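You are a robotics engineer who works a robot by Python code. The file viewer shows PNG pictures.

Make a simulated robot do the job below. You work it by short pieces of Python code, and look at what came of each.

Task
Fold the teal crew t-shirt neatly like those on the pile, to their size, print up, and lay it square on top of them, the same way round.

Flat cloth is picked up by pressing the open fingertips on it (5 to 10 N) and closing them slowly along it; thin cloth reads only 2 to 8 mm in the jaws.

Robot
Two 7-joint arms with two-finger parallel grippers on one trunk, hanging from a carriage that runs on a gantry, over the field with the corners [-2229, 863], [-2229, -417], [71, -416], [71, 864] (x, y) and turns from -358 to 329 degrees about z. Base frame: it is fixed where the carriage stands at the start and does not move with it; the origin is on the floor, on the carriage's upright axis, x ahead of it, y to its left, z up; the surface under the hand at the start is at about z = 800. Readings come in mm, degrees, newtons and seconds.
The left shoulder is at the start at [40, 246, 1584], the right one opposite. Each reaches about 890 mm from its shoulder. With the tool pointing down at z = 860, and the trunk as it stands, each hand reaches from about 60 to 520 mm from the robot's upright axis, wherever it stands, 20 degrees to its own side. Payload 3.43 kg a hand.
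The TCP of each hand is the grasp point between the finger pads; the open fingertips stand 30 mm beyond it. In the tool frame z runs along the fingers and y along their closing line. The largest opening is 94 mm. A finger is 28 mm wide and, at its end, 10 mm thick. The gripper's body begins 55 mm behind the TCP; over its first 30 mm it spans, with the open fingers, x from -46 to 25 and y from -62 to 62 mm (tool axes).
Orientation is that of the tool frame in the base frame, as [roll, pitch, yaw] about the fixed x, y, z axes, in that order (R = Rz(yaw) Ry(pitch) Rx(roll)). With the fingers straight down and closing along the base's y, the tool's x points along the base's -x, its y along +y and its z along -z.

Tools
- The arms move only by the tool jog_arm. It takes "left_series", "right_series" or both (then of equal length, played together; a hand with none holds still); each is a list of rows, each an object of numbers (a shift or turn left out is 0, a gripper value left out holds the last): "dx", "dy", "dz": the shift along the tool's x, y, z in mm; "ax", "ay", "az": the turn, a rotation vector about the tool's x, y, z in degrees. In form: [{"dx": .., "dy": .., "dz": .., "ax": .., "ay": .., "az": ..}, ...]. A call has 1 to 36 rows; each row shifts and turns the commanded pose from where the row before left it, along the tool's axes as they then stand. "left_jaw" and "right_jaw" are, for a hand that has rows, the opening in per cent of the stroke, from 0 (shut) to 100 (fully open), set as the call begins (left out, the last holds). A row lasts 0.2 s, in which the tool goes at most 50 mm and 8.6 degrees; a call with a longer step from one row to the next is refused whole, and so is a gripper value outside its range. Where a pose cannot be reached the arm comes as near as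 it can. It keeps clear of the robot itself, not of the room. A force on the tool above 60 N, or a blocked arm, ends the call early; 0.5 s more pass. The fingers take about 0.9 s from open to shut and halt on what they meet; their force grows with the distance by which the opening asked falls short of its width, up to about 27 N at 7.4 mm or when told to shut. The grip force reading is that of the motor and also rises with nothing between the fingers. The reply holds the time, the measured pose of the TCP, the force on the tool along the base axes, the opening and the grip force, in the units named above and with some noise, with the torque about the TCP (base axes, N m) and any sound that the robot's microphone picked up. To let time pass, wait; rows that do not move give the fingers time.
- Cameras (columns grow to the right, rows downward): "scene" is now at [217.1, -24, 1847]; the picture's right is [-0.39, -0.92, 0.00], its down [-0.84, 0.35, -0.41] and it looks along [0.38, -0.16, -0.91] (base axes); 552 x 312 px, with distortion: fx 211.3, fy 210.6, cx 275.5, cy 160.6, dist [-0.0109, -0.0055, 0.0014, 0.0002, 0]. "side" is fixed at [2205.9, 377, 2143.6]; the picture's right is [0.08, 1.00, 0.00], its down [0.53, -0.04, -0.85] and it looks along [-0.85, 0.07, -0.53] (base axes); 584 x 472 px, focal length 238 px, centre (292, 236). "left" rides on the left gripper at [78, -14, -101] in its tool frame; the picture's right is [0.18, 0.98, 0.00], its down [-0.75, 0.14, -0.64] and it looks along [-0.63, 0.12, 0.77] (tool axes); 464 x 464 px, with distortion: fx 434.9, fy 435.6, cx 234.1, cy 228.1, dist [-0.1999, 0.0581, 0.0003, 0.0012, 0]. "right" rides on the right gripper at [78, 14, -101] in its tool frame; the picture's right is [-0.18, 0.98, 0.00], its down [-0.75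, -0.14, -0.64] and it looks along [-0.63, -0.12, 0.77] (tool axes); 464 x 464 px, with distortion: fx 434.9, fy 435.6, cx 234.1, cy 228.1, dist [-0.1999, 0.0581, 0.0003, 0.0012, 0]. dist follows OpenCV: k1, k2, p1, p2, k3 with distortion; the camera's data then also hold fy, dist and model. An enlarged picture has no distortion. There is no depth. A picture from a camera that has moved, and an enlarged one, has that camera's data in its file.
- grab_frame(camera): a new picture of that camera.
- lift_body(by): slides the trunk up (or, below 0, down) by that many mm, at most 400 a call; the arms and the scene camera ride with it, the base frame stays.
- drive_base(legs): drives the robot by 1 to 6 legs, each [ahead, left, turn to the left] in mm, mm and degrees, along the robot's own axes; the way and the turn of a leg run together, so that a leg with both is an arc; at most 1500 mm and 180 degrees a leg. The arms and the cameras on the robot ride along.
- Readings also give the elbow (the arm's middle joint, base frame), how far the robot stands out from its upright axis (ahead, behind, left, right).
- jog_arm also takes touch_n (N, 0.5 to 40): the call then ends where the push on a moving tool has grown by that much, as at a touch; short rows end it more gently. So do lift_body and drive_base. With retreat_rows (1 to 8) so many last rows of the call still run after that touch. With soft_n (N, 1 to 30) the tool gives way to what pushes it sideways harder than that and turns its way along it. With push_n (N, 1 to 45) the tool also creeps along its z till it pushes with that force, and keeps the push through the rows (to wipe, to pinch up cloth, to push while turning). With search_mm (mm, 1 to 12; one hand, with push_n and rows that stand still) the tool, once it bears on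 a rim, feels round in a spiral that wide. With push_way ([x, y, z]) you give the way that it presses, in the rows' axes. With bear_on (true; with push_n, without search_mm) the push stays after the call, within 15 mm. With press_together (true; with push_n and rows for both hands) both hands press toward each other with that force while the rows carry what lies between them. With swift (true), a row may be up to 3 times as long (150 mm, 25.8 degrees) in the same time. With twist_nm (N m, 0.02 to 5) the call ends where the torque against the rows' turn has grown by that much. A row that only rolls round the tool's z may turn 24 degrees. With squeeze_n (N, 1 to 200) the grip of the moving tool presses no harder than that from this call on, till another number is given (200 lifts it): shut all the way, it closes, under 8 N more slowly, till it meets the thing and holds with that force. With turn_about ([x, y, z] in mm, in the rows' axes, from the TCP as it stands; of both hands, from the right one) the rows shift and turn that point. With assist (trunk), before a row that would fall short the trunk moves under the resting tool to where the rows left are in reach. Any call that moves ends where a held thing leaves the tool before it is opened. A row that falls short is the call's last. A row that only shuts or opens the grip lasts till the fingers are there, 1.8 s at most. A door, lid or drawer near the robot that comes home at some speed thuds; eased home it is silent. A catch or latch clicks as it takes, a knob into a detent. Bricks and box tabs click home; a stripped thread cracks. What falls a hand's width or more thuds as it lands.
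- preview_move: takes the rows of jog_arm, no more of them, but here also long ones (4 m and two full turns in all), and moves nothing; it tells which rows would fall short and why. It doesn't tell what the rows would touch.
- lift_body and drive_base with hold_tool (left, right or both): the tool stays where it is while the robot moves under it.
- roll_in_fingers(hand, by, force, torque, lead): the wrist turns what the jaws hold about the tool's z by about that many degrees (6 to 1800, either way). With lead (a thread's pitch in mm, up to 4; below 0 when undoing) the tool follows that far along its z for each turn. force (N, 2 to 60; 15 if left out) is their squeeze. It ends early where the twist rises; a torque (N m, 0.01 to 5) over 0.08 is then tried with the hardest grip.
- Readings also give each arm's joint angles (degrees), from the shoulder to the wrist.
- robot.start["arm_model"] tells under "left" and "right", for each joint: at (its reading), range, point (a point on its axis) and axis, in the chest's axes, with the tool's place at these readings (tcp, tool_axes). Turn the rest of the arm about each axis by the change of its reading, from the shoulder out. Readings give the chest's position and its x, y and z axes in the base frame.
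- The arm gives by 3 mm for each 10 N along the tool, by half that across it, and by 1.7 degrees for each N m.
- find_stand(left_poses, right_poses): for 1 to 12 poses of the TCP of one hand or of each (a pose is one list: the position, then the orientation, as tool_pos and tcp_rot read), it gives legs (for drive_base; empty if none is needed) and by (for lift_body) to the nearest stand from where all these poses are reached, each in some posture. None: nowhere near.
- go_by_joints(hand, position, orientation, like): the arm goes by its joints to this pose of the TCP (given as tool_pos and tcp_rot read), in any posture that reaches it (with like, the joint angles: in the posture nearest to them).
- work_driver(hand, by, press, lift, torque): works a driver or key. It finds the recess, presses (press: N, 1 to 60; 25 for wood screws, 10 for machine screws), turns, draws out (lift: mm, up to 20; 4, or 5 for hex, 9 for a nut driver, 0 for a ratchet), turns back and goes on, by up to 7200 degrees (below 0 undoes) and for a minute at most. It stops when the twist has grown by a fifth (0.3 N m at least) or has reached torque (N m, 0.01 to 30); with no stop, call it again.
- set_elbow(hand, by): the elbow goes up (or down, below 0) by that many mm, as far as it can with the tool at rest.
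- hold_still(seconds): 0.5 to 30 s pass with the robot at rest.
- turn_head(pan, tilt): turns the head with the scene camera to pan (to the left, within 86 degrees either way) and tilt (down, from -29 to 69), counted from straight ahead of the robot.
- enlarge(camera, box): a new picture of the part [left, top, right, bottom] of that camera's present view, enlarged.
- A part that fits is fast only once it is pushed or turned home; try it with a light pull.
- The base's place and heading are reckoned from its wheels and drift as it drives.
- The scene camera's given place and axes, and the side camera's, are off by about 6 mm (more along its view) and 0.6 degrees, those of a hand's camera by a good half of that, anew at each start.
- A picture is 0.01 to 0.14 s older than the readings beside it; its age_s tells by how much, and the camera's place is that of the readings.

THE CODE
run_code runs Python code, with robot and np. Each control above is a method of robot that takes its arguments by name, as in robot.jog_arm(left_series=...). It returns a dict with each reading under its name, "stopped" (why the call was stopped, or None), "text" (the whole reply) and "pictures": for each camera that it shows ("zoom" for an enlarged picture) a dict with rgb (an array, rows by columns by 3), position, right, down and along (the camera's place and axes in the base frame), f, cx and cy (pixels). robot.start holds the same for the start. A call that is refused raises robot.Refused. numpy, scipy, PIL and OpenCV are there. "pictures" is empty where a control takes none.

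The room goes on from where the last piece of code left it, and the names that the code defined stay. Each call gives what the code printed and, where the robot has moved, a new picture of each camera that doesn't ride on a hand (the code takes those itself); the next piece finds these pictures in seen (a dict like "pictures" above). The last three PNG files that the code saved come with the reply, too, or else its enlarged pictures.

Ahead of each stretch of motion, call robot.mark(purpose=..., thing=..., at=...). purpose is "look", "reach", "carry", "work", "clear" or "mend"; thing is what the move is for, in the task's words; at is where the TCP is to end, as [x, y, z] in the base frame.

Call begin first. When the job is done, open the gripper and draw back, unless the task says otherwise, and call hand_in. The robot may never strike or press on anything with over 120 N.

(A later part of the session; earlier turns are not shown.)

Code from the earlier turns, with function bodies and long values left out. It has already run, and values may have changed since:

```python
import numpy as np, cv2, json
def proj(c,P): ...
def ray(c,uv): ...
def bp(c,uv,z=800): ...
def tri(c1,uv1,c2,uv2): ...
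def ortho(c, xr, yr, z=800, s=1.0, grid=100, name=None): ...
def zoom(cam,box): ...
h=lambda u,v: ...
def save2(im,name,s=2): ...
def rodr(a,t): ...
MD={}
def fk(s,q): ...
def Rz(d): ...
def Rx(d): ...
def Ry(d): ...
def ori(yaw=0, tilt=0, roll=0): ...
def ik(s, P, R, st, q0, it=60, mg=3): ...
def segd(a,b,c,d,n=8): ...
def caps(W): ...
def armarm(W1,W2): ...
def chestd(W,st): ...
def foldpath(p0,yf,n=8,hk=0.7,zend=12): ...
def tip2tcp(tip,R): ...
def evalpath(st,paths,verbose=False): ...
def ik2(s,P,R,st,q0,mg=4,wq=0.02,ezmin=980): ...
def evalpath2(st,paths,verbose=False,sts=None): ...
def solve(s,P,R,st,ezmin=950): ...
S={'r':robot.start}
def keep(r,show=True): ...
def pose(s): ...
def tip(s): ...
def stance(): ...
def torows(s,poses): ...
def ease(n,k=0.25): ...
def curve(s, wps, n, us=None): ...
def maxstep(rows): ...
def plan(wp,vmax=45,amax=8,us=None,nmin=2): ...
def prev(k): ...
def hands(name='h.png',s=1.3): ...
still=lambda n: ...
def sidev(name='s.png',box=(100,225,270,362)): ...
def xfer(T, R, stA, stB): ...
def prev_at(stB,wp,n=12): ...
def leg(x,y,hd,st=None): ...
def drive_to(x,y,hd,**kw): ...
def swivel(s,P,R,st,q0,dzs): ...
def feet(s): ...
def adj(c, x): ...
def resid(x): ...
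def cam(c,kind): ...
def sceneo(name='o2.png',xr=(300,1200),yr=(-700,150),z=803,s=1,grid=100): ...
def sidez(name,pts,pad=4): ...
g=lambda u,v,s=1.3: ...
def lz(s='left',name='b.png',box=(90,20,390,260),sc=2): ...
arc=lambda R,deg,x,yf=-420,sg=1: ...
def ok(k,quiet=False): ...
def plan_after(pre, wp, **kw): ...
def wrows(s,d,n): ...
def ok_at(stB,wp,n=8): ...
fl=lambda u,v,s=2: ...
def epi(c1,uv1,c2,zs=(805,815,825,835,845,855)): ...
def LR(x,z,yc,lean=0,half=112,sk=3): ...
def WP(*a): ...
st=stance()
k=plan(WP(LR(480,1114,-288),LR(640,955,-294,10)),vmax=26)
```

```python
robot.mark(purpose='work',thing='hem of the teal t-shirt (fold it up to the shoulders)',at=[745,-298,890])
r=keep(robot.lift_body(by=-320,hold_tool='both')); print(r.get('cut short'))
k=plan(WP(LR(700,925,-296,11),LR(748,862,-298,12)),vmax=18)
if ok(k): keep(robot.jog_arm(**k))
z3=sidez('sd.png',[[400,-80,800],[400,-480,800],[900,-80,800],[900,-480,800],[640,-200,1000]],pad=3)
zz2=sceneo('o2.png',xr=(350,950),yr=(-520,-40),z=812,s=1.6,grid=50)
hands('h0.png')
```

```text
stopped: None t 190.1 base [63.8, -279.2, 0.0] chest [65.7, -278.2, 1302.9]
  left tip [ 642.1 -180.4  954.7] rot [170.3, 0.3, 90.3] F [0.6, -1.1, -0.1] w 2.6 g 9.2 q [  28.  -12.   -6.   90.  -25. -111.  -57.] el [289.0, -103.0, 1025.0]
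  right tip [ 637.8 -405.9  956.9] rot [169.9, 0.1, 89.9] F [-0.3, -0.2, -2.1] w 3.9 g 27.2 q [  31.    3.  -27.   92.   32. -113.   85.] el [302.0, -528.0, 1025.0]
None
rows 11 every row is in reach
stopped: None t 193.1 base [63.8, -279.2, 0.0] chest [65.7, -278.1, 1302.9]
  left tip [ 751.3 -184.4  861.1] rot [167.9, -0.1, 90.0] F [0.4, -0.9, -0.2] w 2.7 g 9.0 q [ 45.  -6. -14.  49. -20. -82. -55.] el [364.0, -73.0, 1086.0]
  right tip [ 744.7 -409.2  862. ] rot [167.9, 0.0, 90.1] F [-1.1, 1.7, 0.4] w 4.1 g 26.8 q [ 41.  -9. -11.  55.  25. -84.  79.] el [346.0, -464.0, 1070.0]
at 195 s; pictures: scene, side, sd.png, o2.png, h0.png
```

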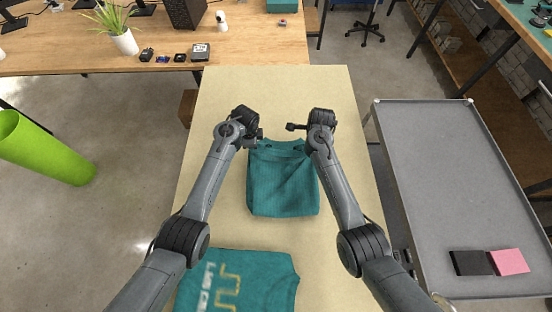

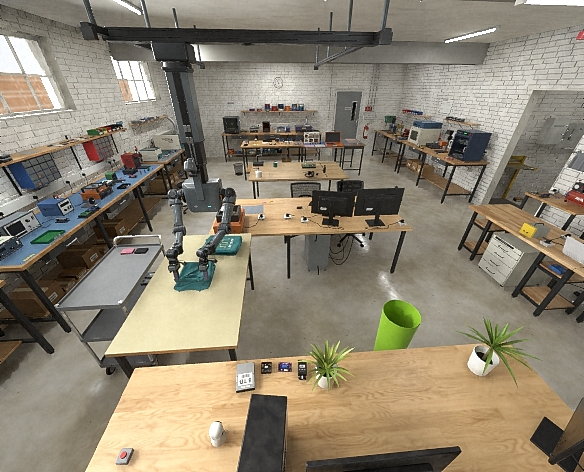

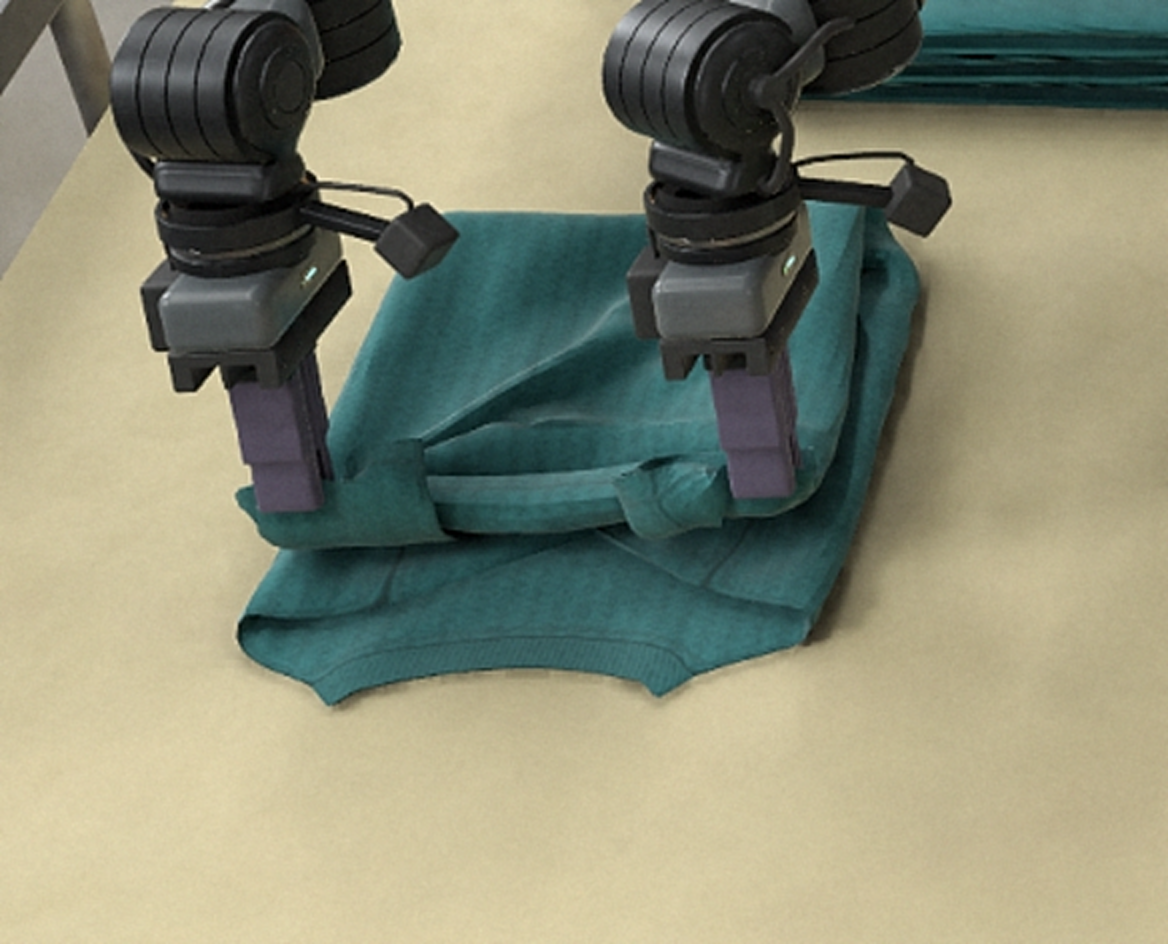

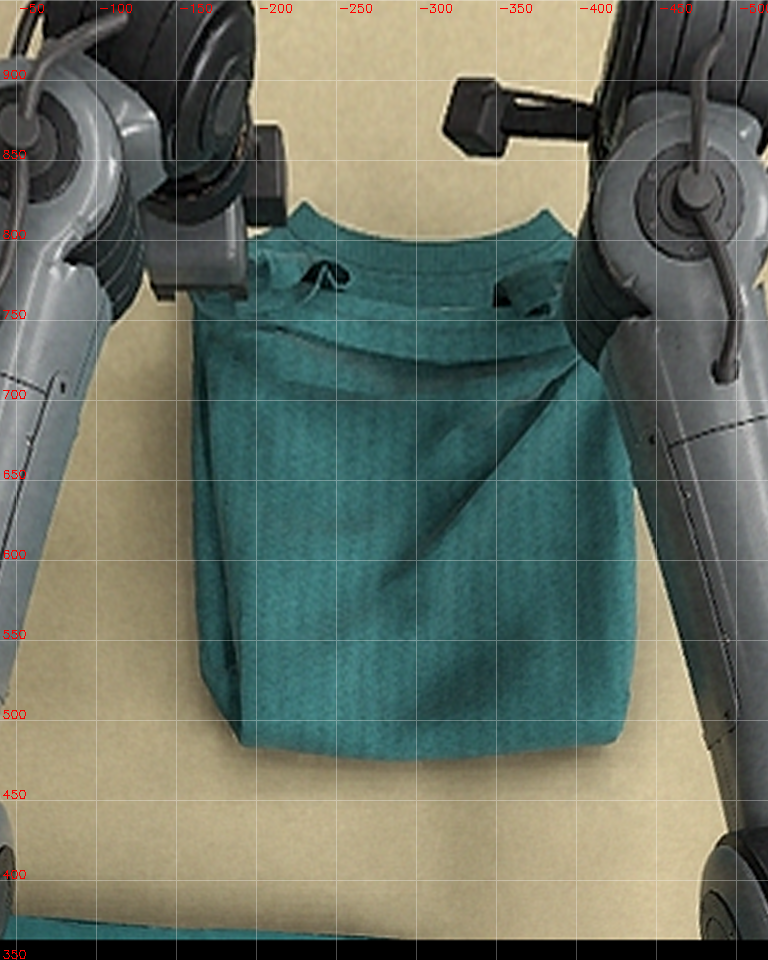

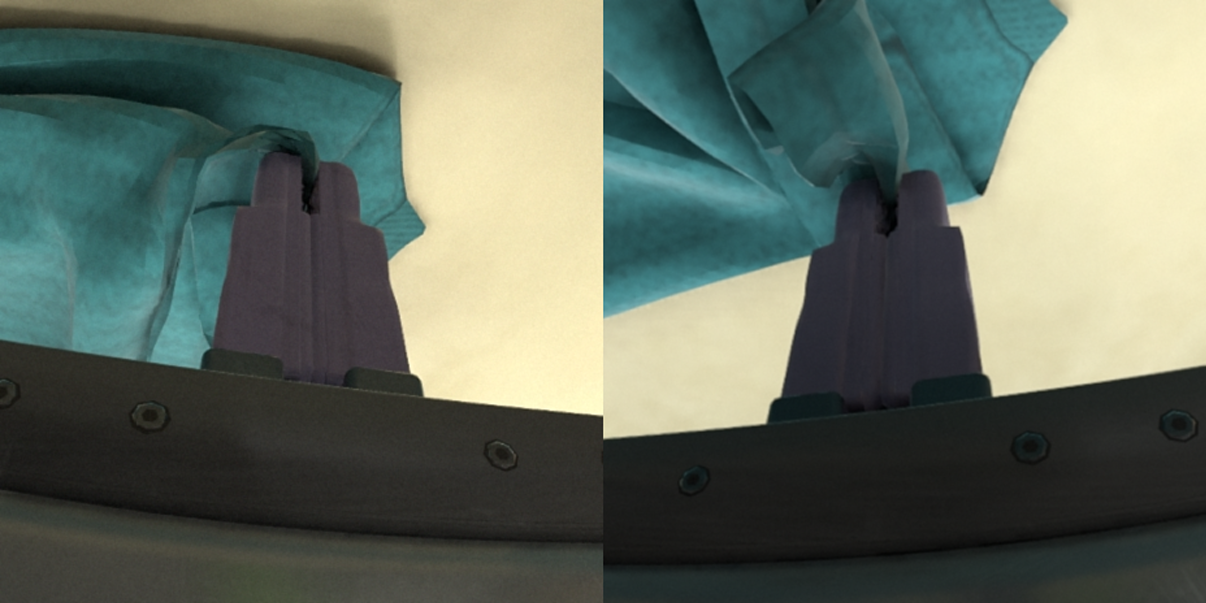

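```python
zz2=sceneo('o2.png',xr=(440,660),yr=(-300,-100),z=812,s=4,grid=50)
z3=sidez('sd.png',[[440,-130,800],[440,-260,800],[640,-130,800],[640,-260,800],[480,-200,880]],pad=1)
L=robot.grab_frame(camera='left')['pictures']['left']; save2(L['rgb'],'h0.png',2)
```

```text
at 195 s; pictures: o2.png, sd.png, h0.png
```

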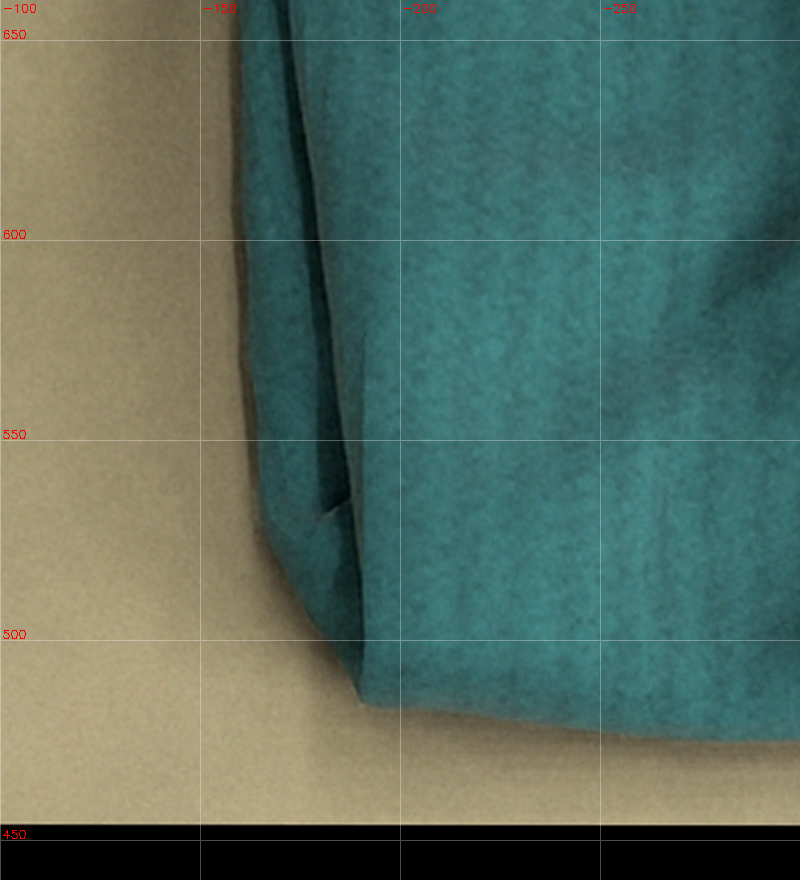

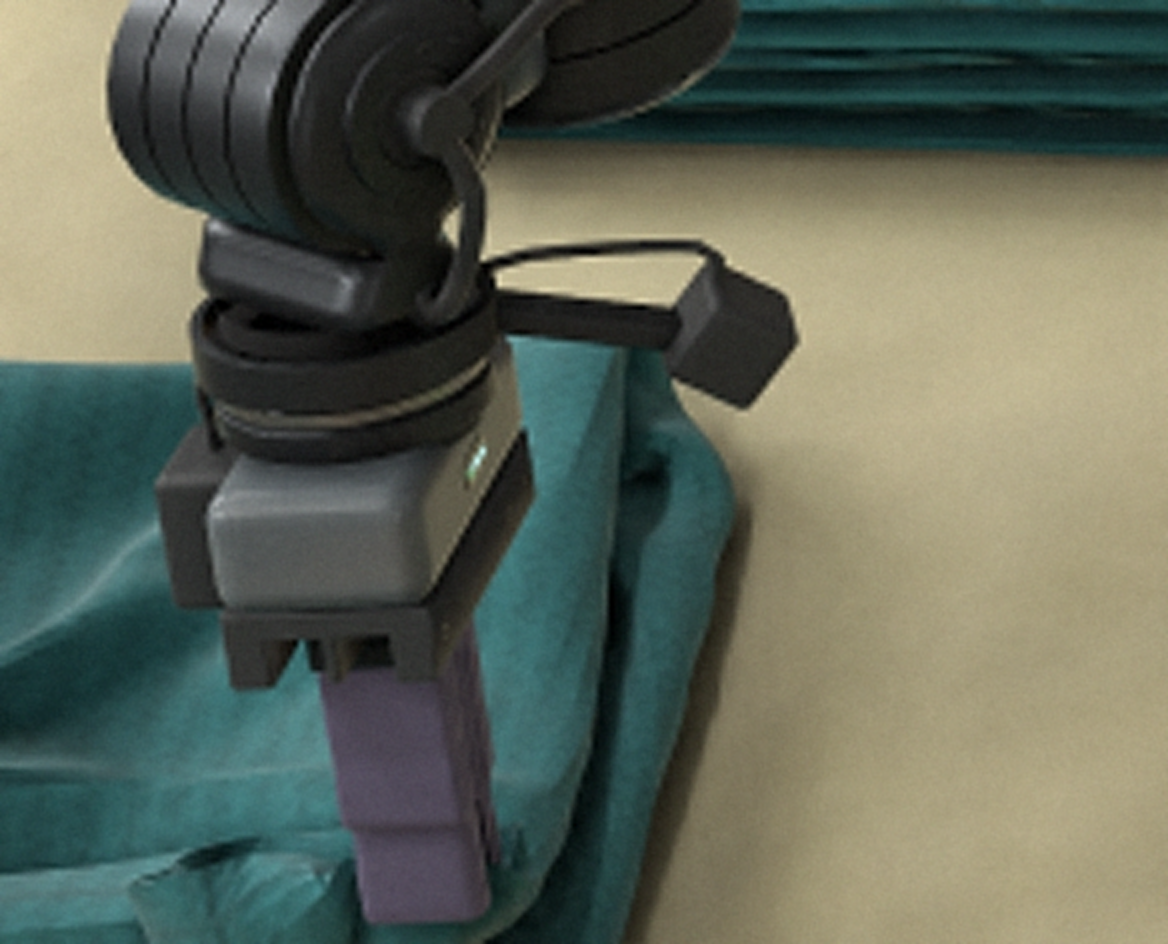

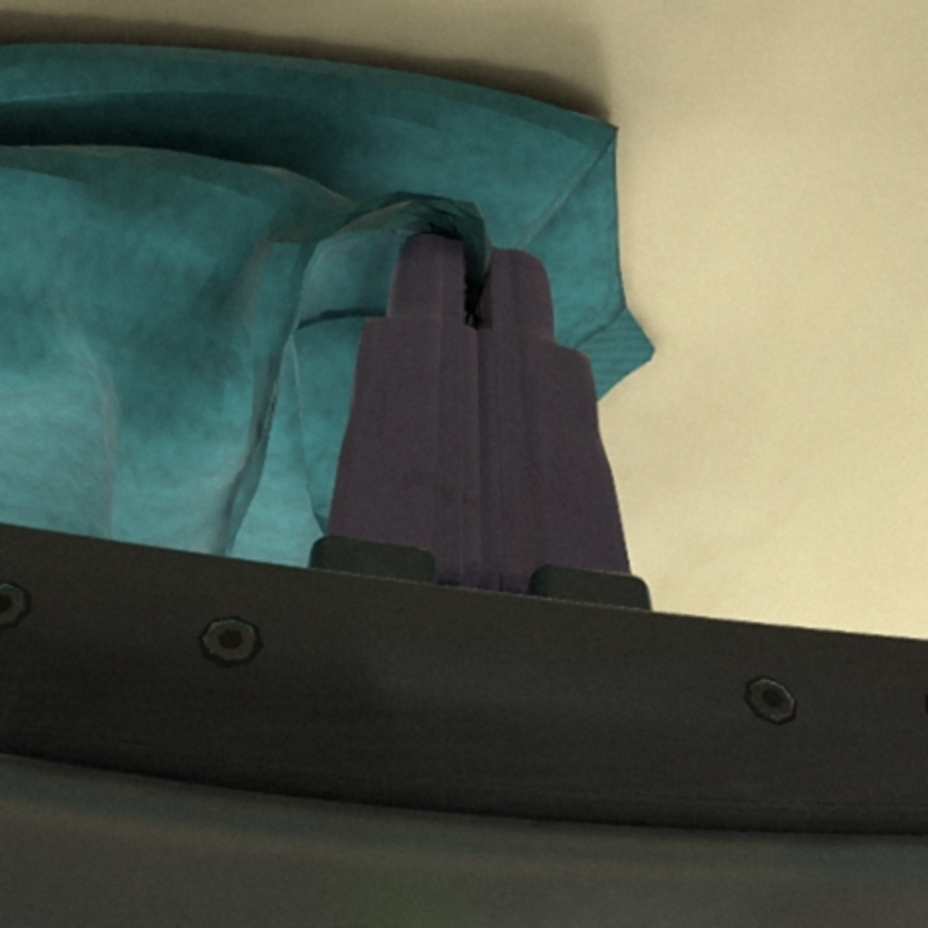

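```python
robot.mark(purpose='work',thing='hem of the teal t-shirt (fold it up to the shoulders)',at=[748,-295,858])
k=plan(WP(LR(754,829,-296,12,half=118)),vmax=12)
if ok(k): keep(robot.jog_arm(**k))
z3=sidez('sd.png',[[400,-80,800],[400,-480,800],[900,-80,800],[900,-480,800],[640,-200,1000]],pad=3)
zz2=sceneo('o2.png',xr=(350,950),yr=(-520,-40),z=815,s=1.6,grid=50)
hands('h0.png')
```

```text
rows 4 every row is in reach
stopped: None t 196.5 base [63.8, -279.2, 0.0] chest [65.7, -278.1, 1302.9]
  left tip [ 756.7 -177.   829. ] rot [167.9, -0.1, 90.0] F [-0.6, -0.4, 0.3] w 2.6 g 9.2 q [ 47.  -5. -16.  41. -18. -75. -56.] el [371.0, -71.0, 1093.0]
  right tip [ 751.4 -412.8  828.8] rot [167.9, 0.0, 90.1] F [-0.9, 0.6, 0.2] w 4.1 g 27.2 q [ 42. -10.  -7.  47.  23. -77.  79.] el [352.0, -459.9, 1077.0]
at 199 s; pictures: scene, side, sd.png, o2.png, h0.png
```

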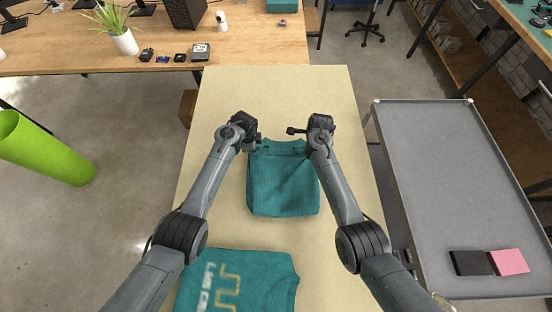

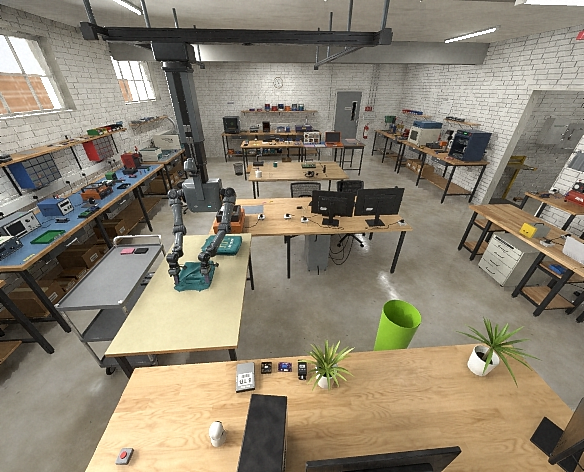

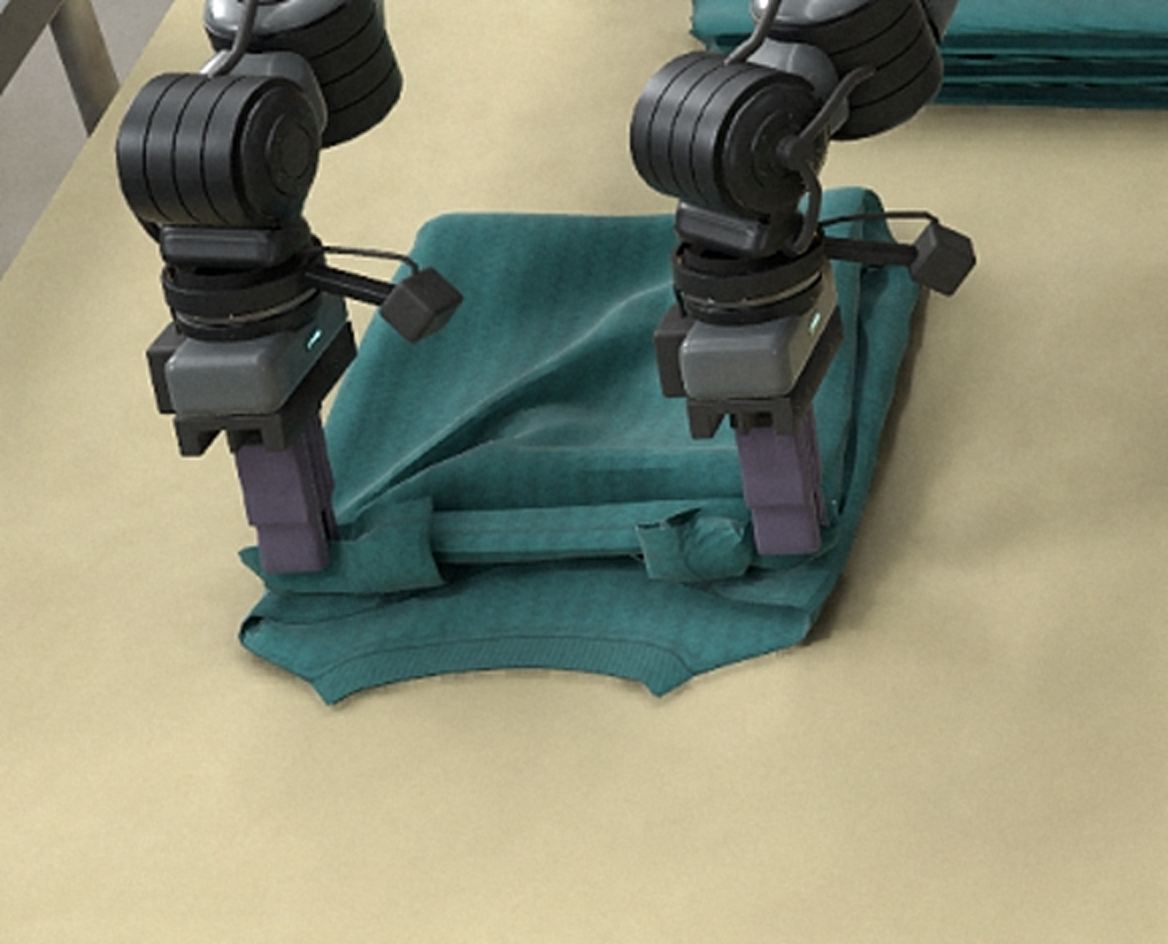

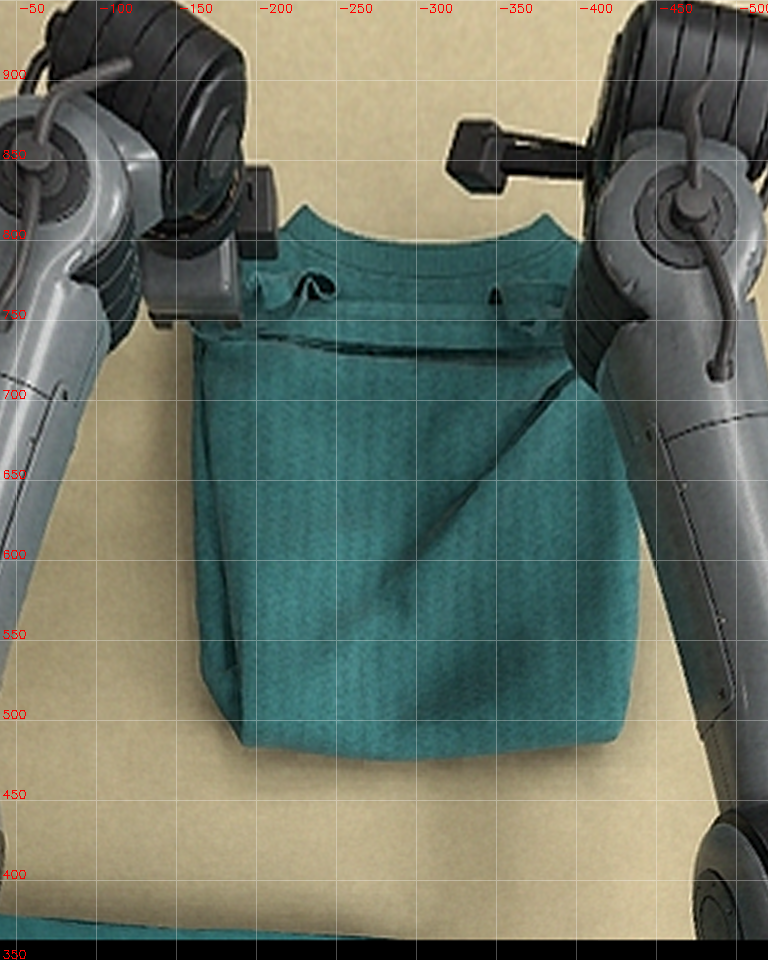

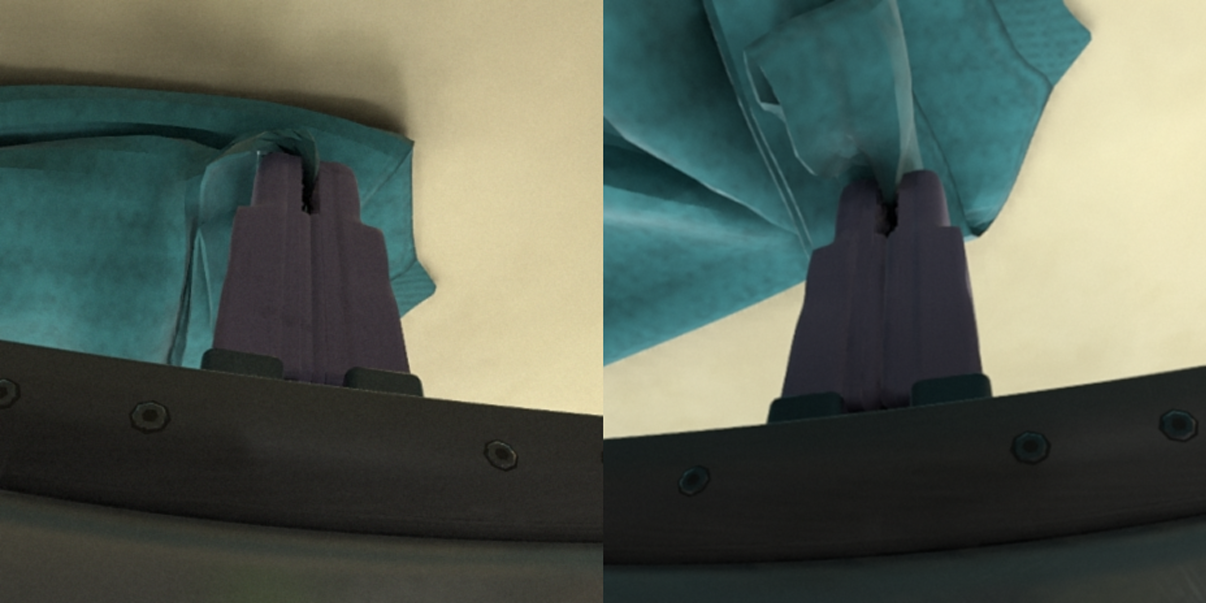

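```python
print(tri(z3,[h(868,192)],zz2,proj(zz2,[[485,-191,815]])), tri(z3,[h(432,217)],zz2,proj(zz2,[[488,-426,815]])))
robot.mark(purpose='clear',thing='hem of the teal t-shirt',at=[795,-295,895])
k=plan_after({'left':still(3),'right':still(3)},WP(LR(785,827,-296,20,half=118),LR(812,835,-296,28,half=118),LR(815,875,-296,28,half=118)),vmax=14,amax=5)
if ok(k): keep(robot.jog_arm(**k,left_jaw=20,right_jaw=20,squeeze_n=200))
z3=sidez('sd.png',[[400,-80,800],[400,-480,800],[900,-80,800],[900,-480,800],[640,-200,1000]],pad=3)
zz2=sceneo('o2.png',xr=(350,950),yr=(-520,-40),z=815,s=1.6,grid=50)
hands('h0.png')
```

```text
(array([ 481.60562397, -196.20455072,  833.31697291]), np.float64(6.362380837798462)) (array([ 485.65840792, -427.3784389 ,  829.97045385]), np.float64(8.646396403222466))
rows 17 every row is in reach
stopped: None t 204.5 base [63.8, -279.3, 0.0] chest [65.7, -278.2, 1302.9]
  left tip [ 818.2 -177.   875.4] rot [152.2, -0.1, 90.0] F [0.1, -2.0, -0.8] w 18.5 g 0.1 q [ 48.  -2. -23.  45. -13. -64. -56.] el [376.0, -58.0, 1098.0]
  right tip [ 811.9 -413.7  874.6] rot [152.0, 0.1, 89.8] F [0.5, -0.1, -2.5] w 19.0 g 0.0 q [ 43. -11.  -6.  50.  22. -64.  78.] el [353.0, -457.0, 1079.0]
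at 204 s; pictures: scene, side, sd.png, o2.png, h0.png
```

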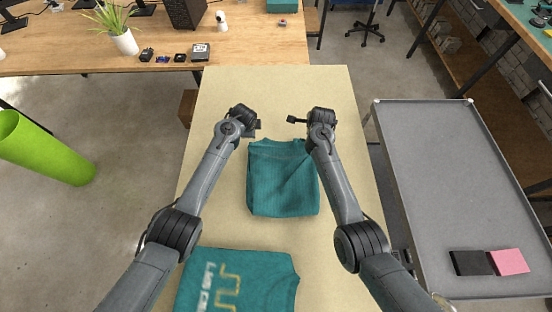

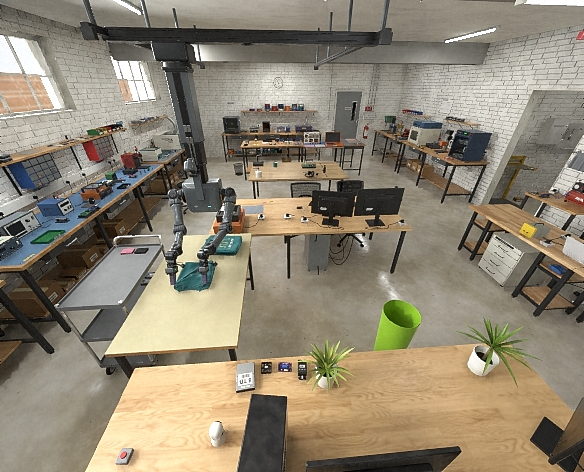

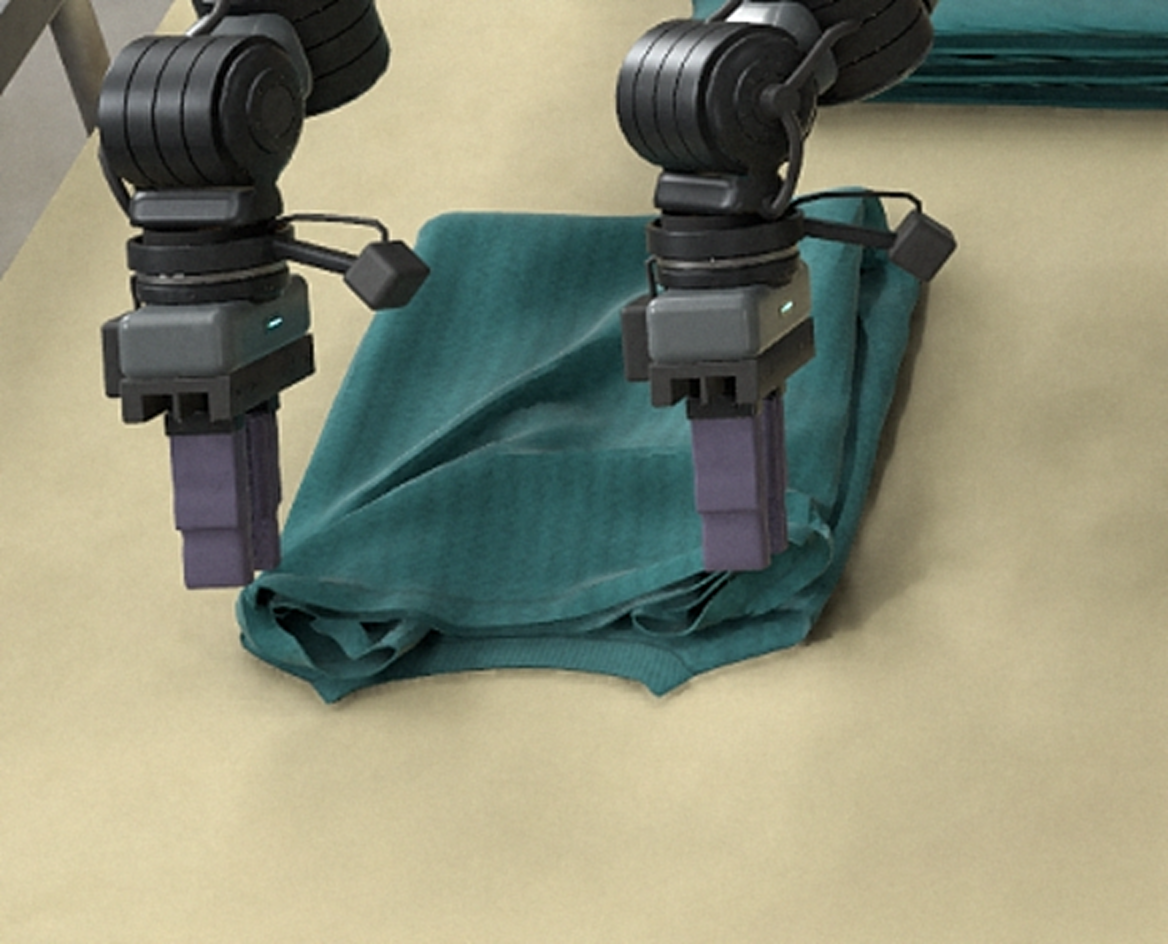

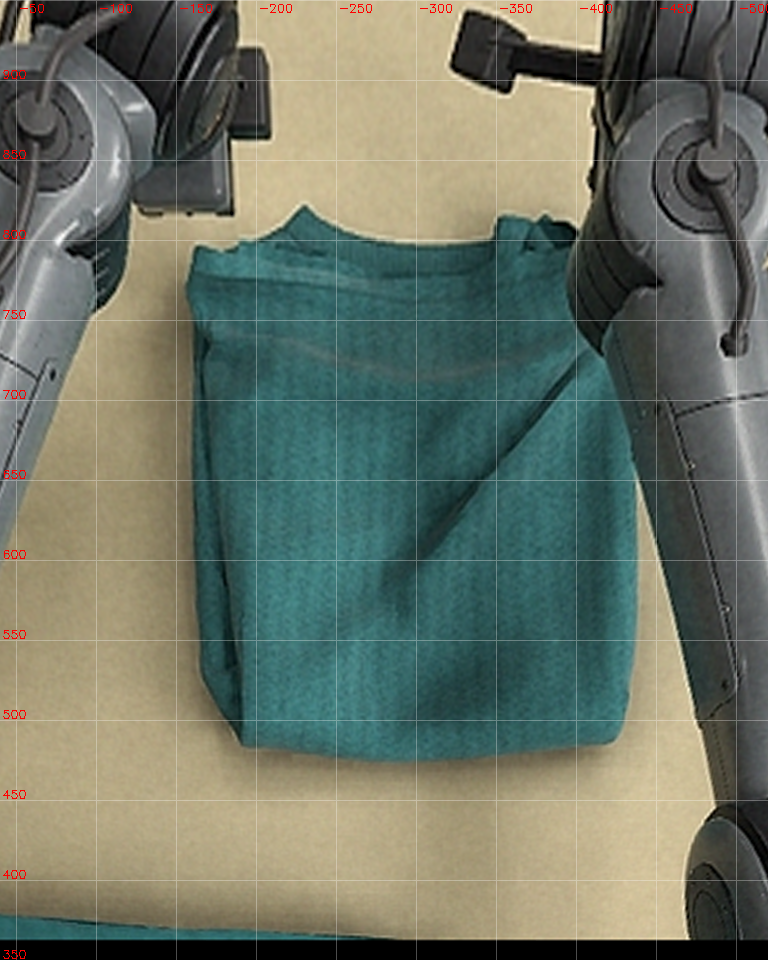

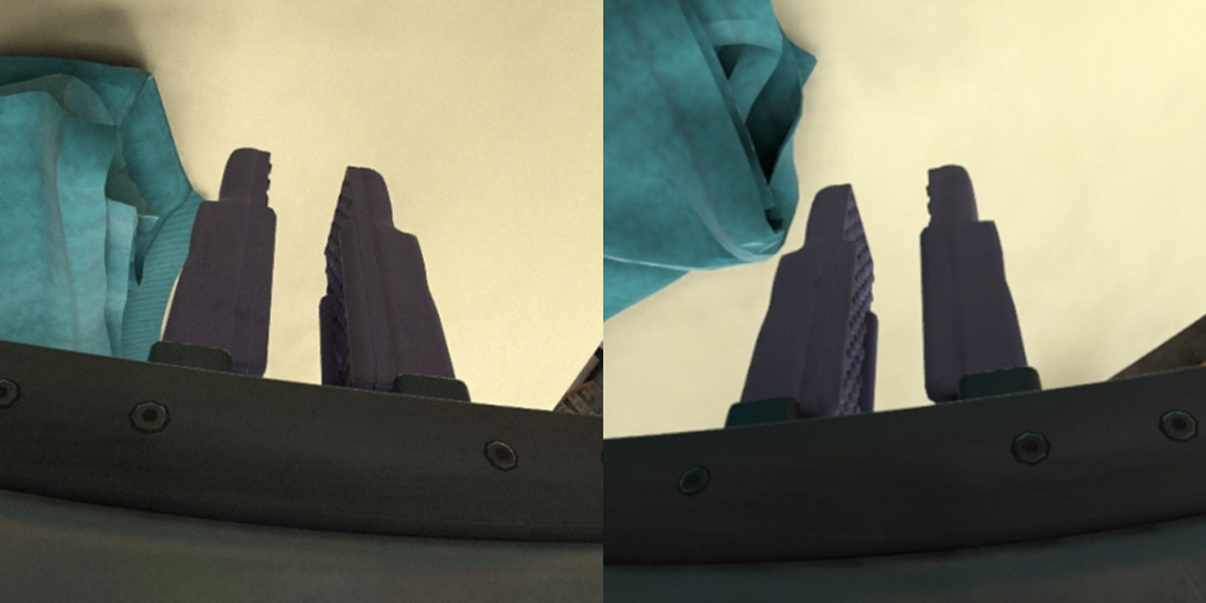

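```python
zp=sidez('sd.png',[[40,60,800],[40,-380,800],[410,60,800],[410,-380,800],[40,0,870]],pad=1)
ortho(zp,(40,420),(-390,70),z=848,s=2.4,grid=50,name='o.png')
zz2=sceneo('o2.png',xr=(200,560),yr=(-480,70),z=848,s=2,grid=50)
st=stance()
for zc in (1303,1400):
  for s,y in (('left',-202),('right',-411)):
    R=Ry(-42)@ori(-90); q,e,W=ik2(s,tip2tcp([497,y,818],R),R,(st[0],st[1],zc,0),np.array(S['r'][s+'_joint angles']),mg=2,ezmin=900)
    print(zc,s,q.round(),round(e,1),'elbow',W[3].round(),'wrist',W[5].round(),round(chestd(W,(st[0],st[1],zc,0))))
```

```text
1303 left [ 30.  32. -91. 111.  51. -73. -48.] 0.1 elbow [ 256.  119. 1038.] wrist [ 350. -202.  981.] 93
1303 right [-19.   4. -29. 116.  38. -51.  76.] 0.0 elbow [  23. -532.  973.] wrist [ 350. -411.  981.] 46
1400 left [ 24.  28. -89.  94.  38. -60. -35.] 0.2 elbow [ 234.  100. 1114.] wrist [ 350. -202.  981.] 87
1400 right [-22.  -7. -16. 100.  21. -35.  79.] 0.0 elbow [  10. -476. 1077.] wrist [ 350. -411.  982.] 17
at 204 s; pictures: sd.png, o.png, o2.png
```

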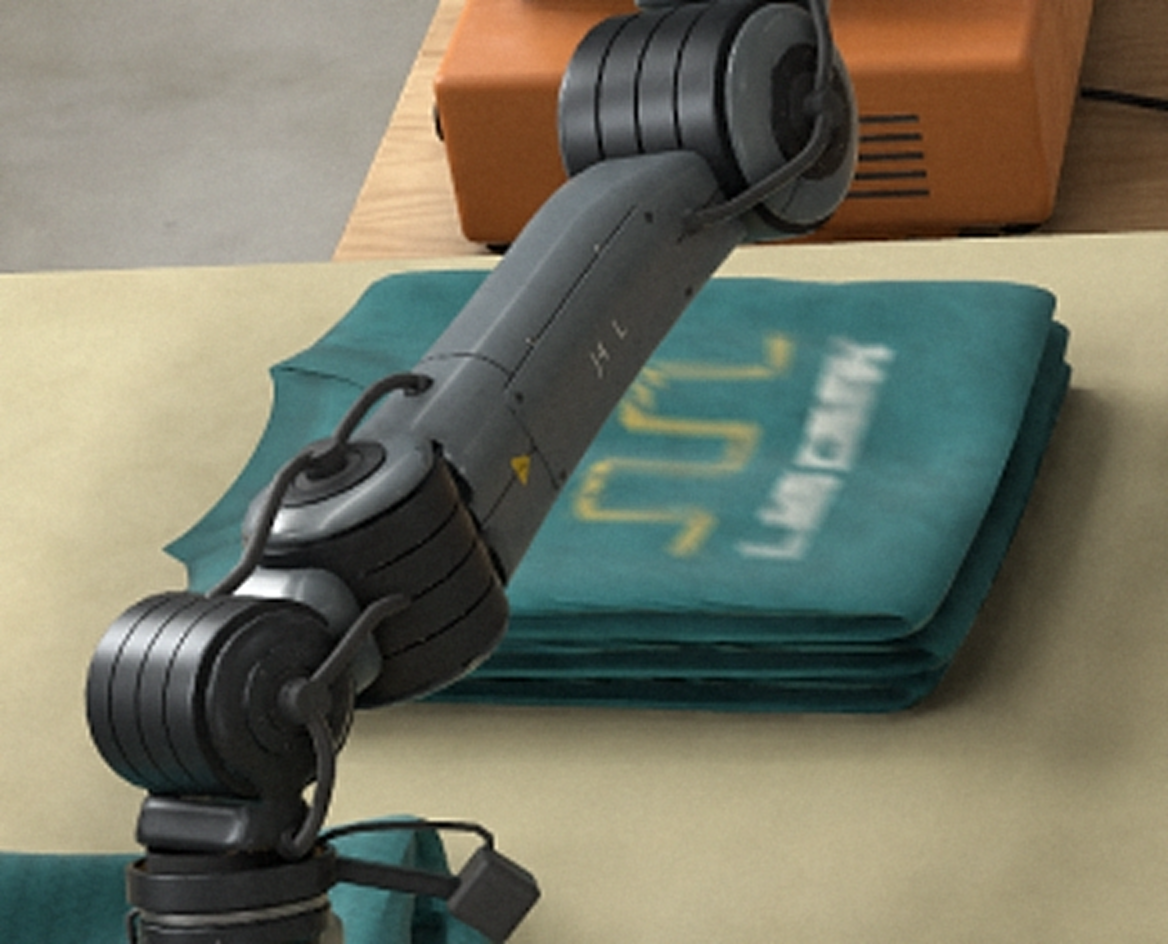

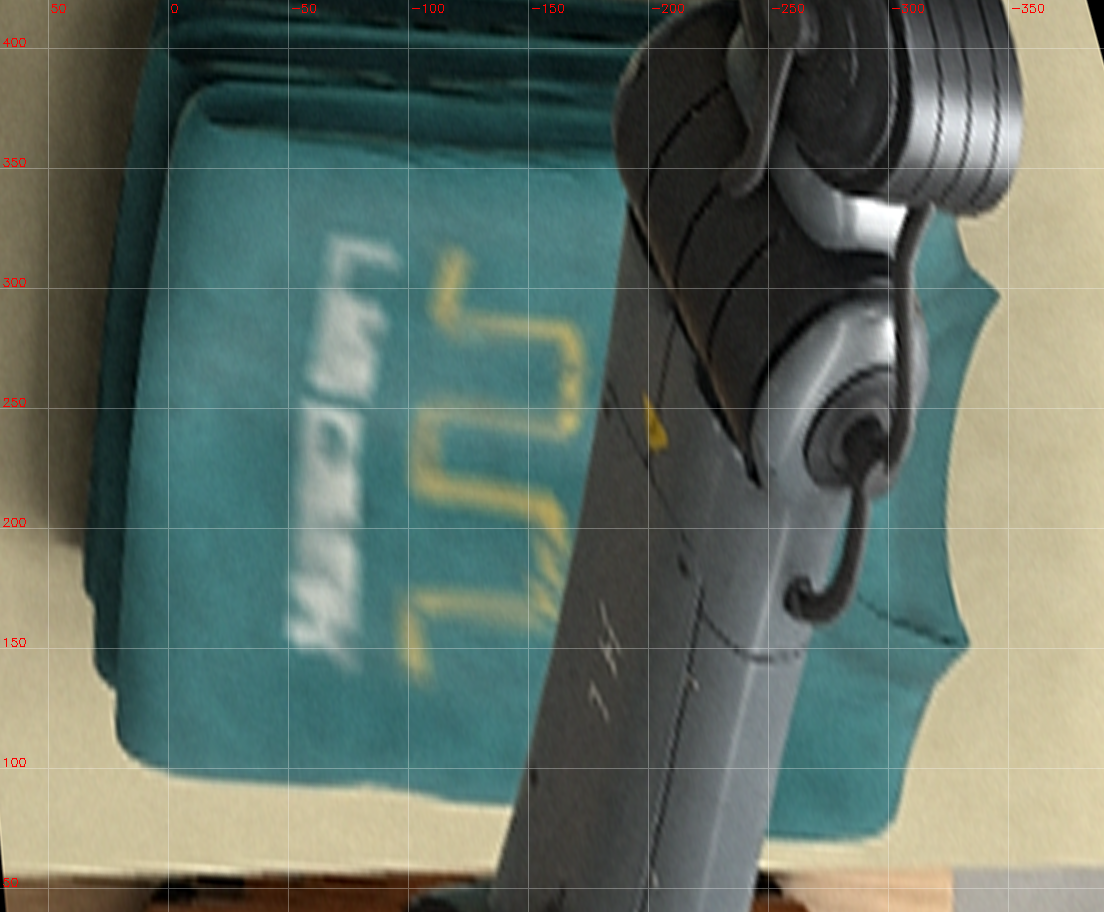

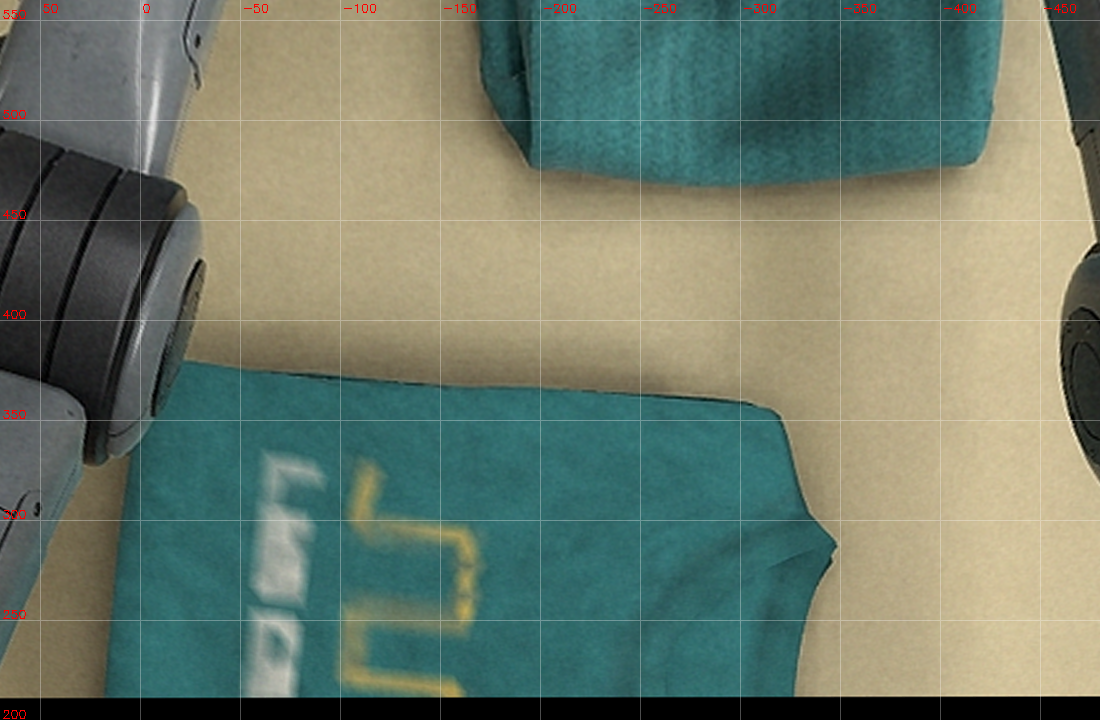

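```python
import time
PA=85.4; E=np.array([np.cos(np.radians(PA)),np.sin(np.radians(PA)),0]); N=np.array([E[1],-E[0],0]); F=np.array([243,14,0.])
OFF={'left':-94,'right':115}
def PL(u,z,lean=0,tilt=0,lat=0,off=None):
    # u: distance of the tips from the pile's fold edge along its axis (negative toward the collar)
    off=off or OFF; out={}
    for s in ('left','right'):
        l=lean[s] if isinstance(lean,dict) else lean; t=tilt[s] if isinstance(tilt,dict) else tilt
        out[s]=(F+u*E+(off[s]+lat)*N+[0,0,z], Rz(PA-90)@Rx(-l)@Ry(-t)@ori(0))
    return out
Q0={'left':np.array([35,15,-60,100,-20,-80,0.]),'right':np.array([40,10,-45,80,20,-90,0.])}
def marg(s,p,st,q0):
    q,e,W=ik2(s,tip2tcp(*p),p[1],st,q0,mg=1,wq=0.01,ezmin=1020)
    rg=MD[s]['rg']; lm=np.minimum(q-rg[:,0],rg[:,1]-q); lm[3]=min(lm[3],q[3]-20)
    return q,e,lm.min(),chestd(W,st),W
def evalst(st,ps,show=False):
    sc=1e9
    for s in ('left','right'):
        q=Q0[s]
        for p in ps:
            q,e,lm,cd,W=marg(s,p[s],st,q); sc=min(sc,min(lm,cd/2,15)-e)
            if show: print(' ',s,q.round(),'e',round(e),'lim',round(lm),'chest',round(cd),'elbow',W[3].round())
    return sc
t0=time.time(); res=[]
psA=[PL(-365,1228,0),PL(-190,1035,10)]
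for x in (-280,-240,-200,-160):
  for hd in (5,15,25):
    st=(x,-410,1625,hd); res.append((round(evalst(st,psA),1),st))
print(sorted(res,reverse=True)[:6],time.time()-t0)
res=[]
psB=[PL(-190,1035,10),PL(-18,872,35)]
for x,y,hd in [(-200,-200,10),(-160,-200,20),(-120,-250,30),(-160,-280,25),(-80,-300,40),(-40,-320,50),(0,-380,60),(-60,-400,50),(-120,-400,40),(-160,-100,0),(-120,-150,15)]:
  for z in (1380,1450):
    st=(x,y,z,hd); res.append((round(evalst(st,psB),1),st))
print(sorted(res,reverse=True),time.time()-t0)
```

```text
[(np.float64(-18.0), (-200, -410, 1625, 25)), (np.float64(-20.3), (-160, -410, 1625, 25)), (np.float64(-29.7), (-160, -410, 1625, 15)), (np.float64(-35.7), (-240, -410, 1625, 25)), (np.float64(-45.5), (-200, -410, 1625, 15)), (np.float64(-54.5), (-280, -410, 1625, 25))] 1.1872940063476562
[(np.float64(-28.3), (-120, -150, 1450, 15)), (np.float64(-37.3), (-80, -300, 1450, 40)), (np.float64(-39.0), (-40, -320, 1450, 50)), (np.float64(-40.5), (0, -380, 1450, 60)), (np.float64(-42.3), (-120, -250, 1450, 30)), (np.float64(-46.1), (-160, -100, 1380, 0)), (np.float64(-55.6), (-160, -200, 1450, 20)), (np.float64(-58.0), (-160, -200, 1380, 20)), (np.float64(-60.1), (-60, -400, 1450, 50)), (np.float64(-61.4), (-160, -280, 1380, 25)), (np.float64(-62.0), (-120, -150, 1380, 15)), (np.float64(-64.7), (-160, -100, 1450, 0)), (np.float64(-67.2), (-120, -250, 1380, 30)), (np.float64(-72.3), (-80, -300, 1380, 40)), (np.float64(-73.3), (-60, -400, 1380, 50)), (np.float64(-73.5), (-40, -320, 1380, 50)), (np.float64(-75.0), (0, -380, 1380, 60)), (np.float64(-78.0), (-120, -400, 1380, 40)), (np.float64(-81.3), (-200, -200, 1380, 10)), (np.float64(-84.3), (-160, -280, 1450, 25)), (np.float64(-99.6), (-200, -200, 1450, 10)), (np.float64(-100.7), (-120, -400, 1450, 40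))] 3.3499045372009277
at 204 s; pictures: none, as the robot has not moved
```

```python
for st,ps in (((-200,-410,1625,25),psA),((-240,-400,1625,8),psA),((-120,-150,1450,15),psB),((-40,-320,1450,50),psB)):
    print(st); evalst(st,ps,True)
for s in ('left','right'):
    t,Rt,pts,axs=fk(s,np.zeros(7)); print(pts.round(),t.round(),axs.round(2))
```

```text
(-200, -410, 1625, 25)
  left [   6.   -6.  -49.  110.    0. -114.   19.] e 18 lim 1 chest 15 elbow [-195. -201. 1294.]
  left [  0. -10. -11.  87.   0. -92. -19.] e 0 lim 13 chest 10 elbow [-214. -213. 1292.]
  right [  16.   -2.   -8.  101.    0. -114.   38.] e 11 lim 1 chest 31 elbow [  42. -549. 1307.]
  right [ 46. -17. -23.  20.  -0. -73.  57.] e 18 lim 0 chest 14 elbow [ 122. -411. 1423.]
(-240, -400, 1625, 8)
  left [   4.   -3.  -36.  115.   -0. -114.   24.] e 20 lim 1 chest 27 elbow [-184. -178. 1290.]
  left [ -1.  -8.  -4.  91.  39. -92. -47.] e 0 lim 15 chest 14 elbow [-203. -199. 1290.]
  right [  33.  -10.  -23.   74.   13. -109.   25.] e 0 lim 6 chest 19 elbow [  27. -538. 1363.]
  right [ 46. -22. -37.  21. -15. -62.  67.] e 81 lim 1 chest 5 elbow [  50. -462. 1430.]
(-120, -150, 1450, 15)
  left [  -7.   -5.  -50.  118.    2. -112.   28.] e 0 lim 3 chest 19 elbow [-150.   44. 1114.]
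  left [  -5.  -11.  -10.   89.   83. -113.  -94.] e 1 lim 1 chest 7 elbow [-123.   34. 1117.]
  right [   9.    5.  -22.  108.    0. -114.   40.] e 28 lim 1 chest 48 elbow [  63. -373. 1120.]
  right [ 42. -22. -44.  22.  -6. -92.  67.] e 29 lim 1 chest 3 elbow [ 160. -178. 1240.]
(-40, -320, 1450, 50)
  left [ -12.   -2.  -45.  124.   -0. -114.  -10.] e 16 lim 1 chest 28 elbow [-210. -191. 1115.]
  left [  13.  -11.  -13.   66.   54. -114.  -93.] e 1 lim 1 chest 4 elbow [ -78.  -97. 1135.]
  right [  -9.    6.  -12.  125.    0. -114.   67.] e 40 lim 1 chest 50 elbow [ 182. -485. 1112.]
  right [ 44. -14. -23.  20.  -0. -98.  78.] e 10 lim 0 chest 18 elbow [ 264. -198. 1236.]
[[  40.  173.    0.]
 [  40.  246.    0.]
 [  40.  246. -102.]
 [  71.  246. -339.]
 [  40.  246. -622.]
 [  40.  246. -700.]
 [  40.  246. -755.]] [  40.  246. -890.] [[ 0. -1.  0.]
 [ 1.  0.  0.]
 [-0. -0.  1.]
 [-0. -1.  0.]
 [ 1. -0.  0.]
 [-0. -1.  0.]
 [-0.  0.  1.]]
[[  40. -173.    0.]
 [  40. -246.    0.]
 [  40. -246. -102.]
 [  71. -246. -339.]
 [  40. -246. -622.]
 [  40. -246. -700.]
 [  40. -246. -755.]] [  40. -246. -890.] [[ 0. -1.  0.]
 [-1.  0.  0.]
 [-0. -0. -1.]
 [-0. -1.  0.]
 [-1.  0.  0.]
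 [-0. -1.  0.]
 [-0.  0. -1.]]
at 204 s; pictures: none, as the robot has not moved
```

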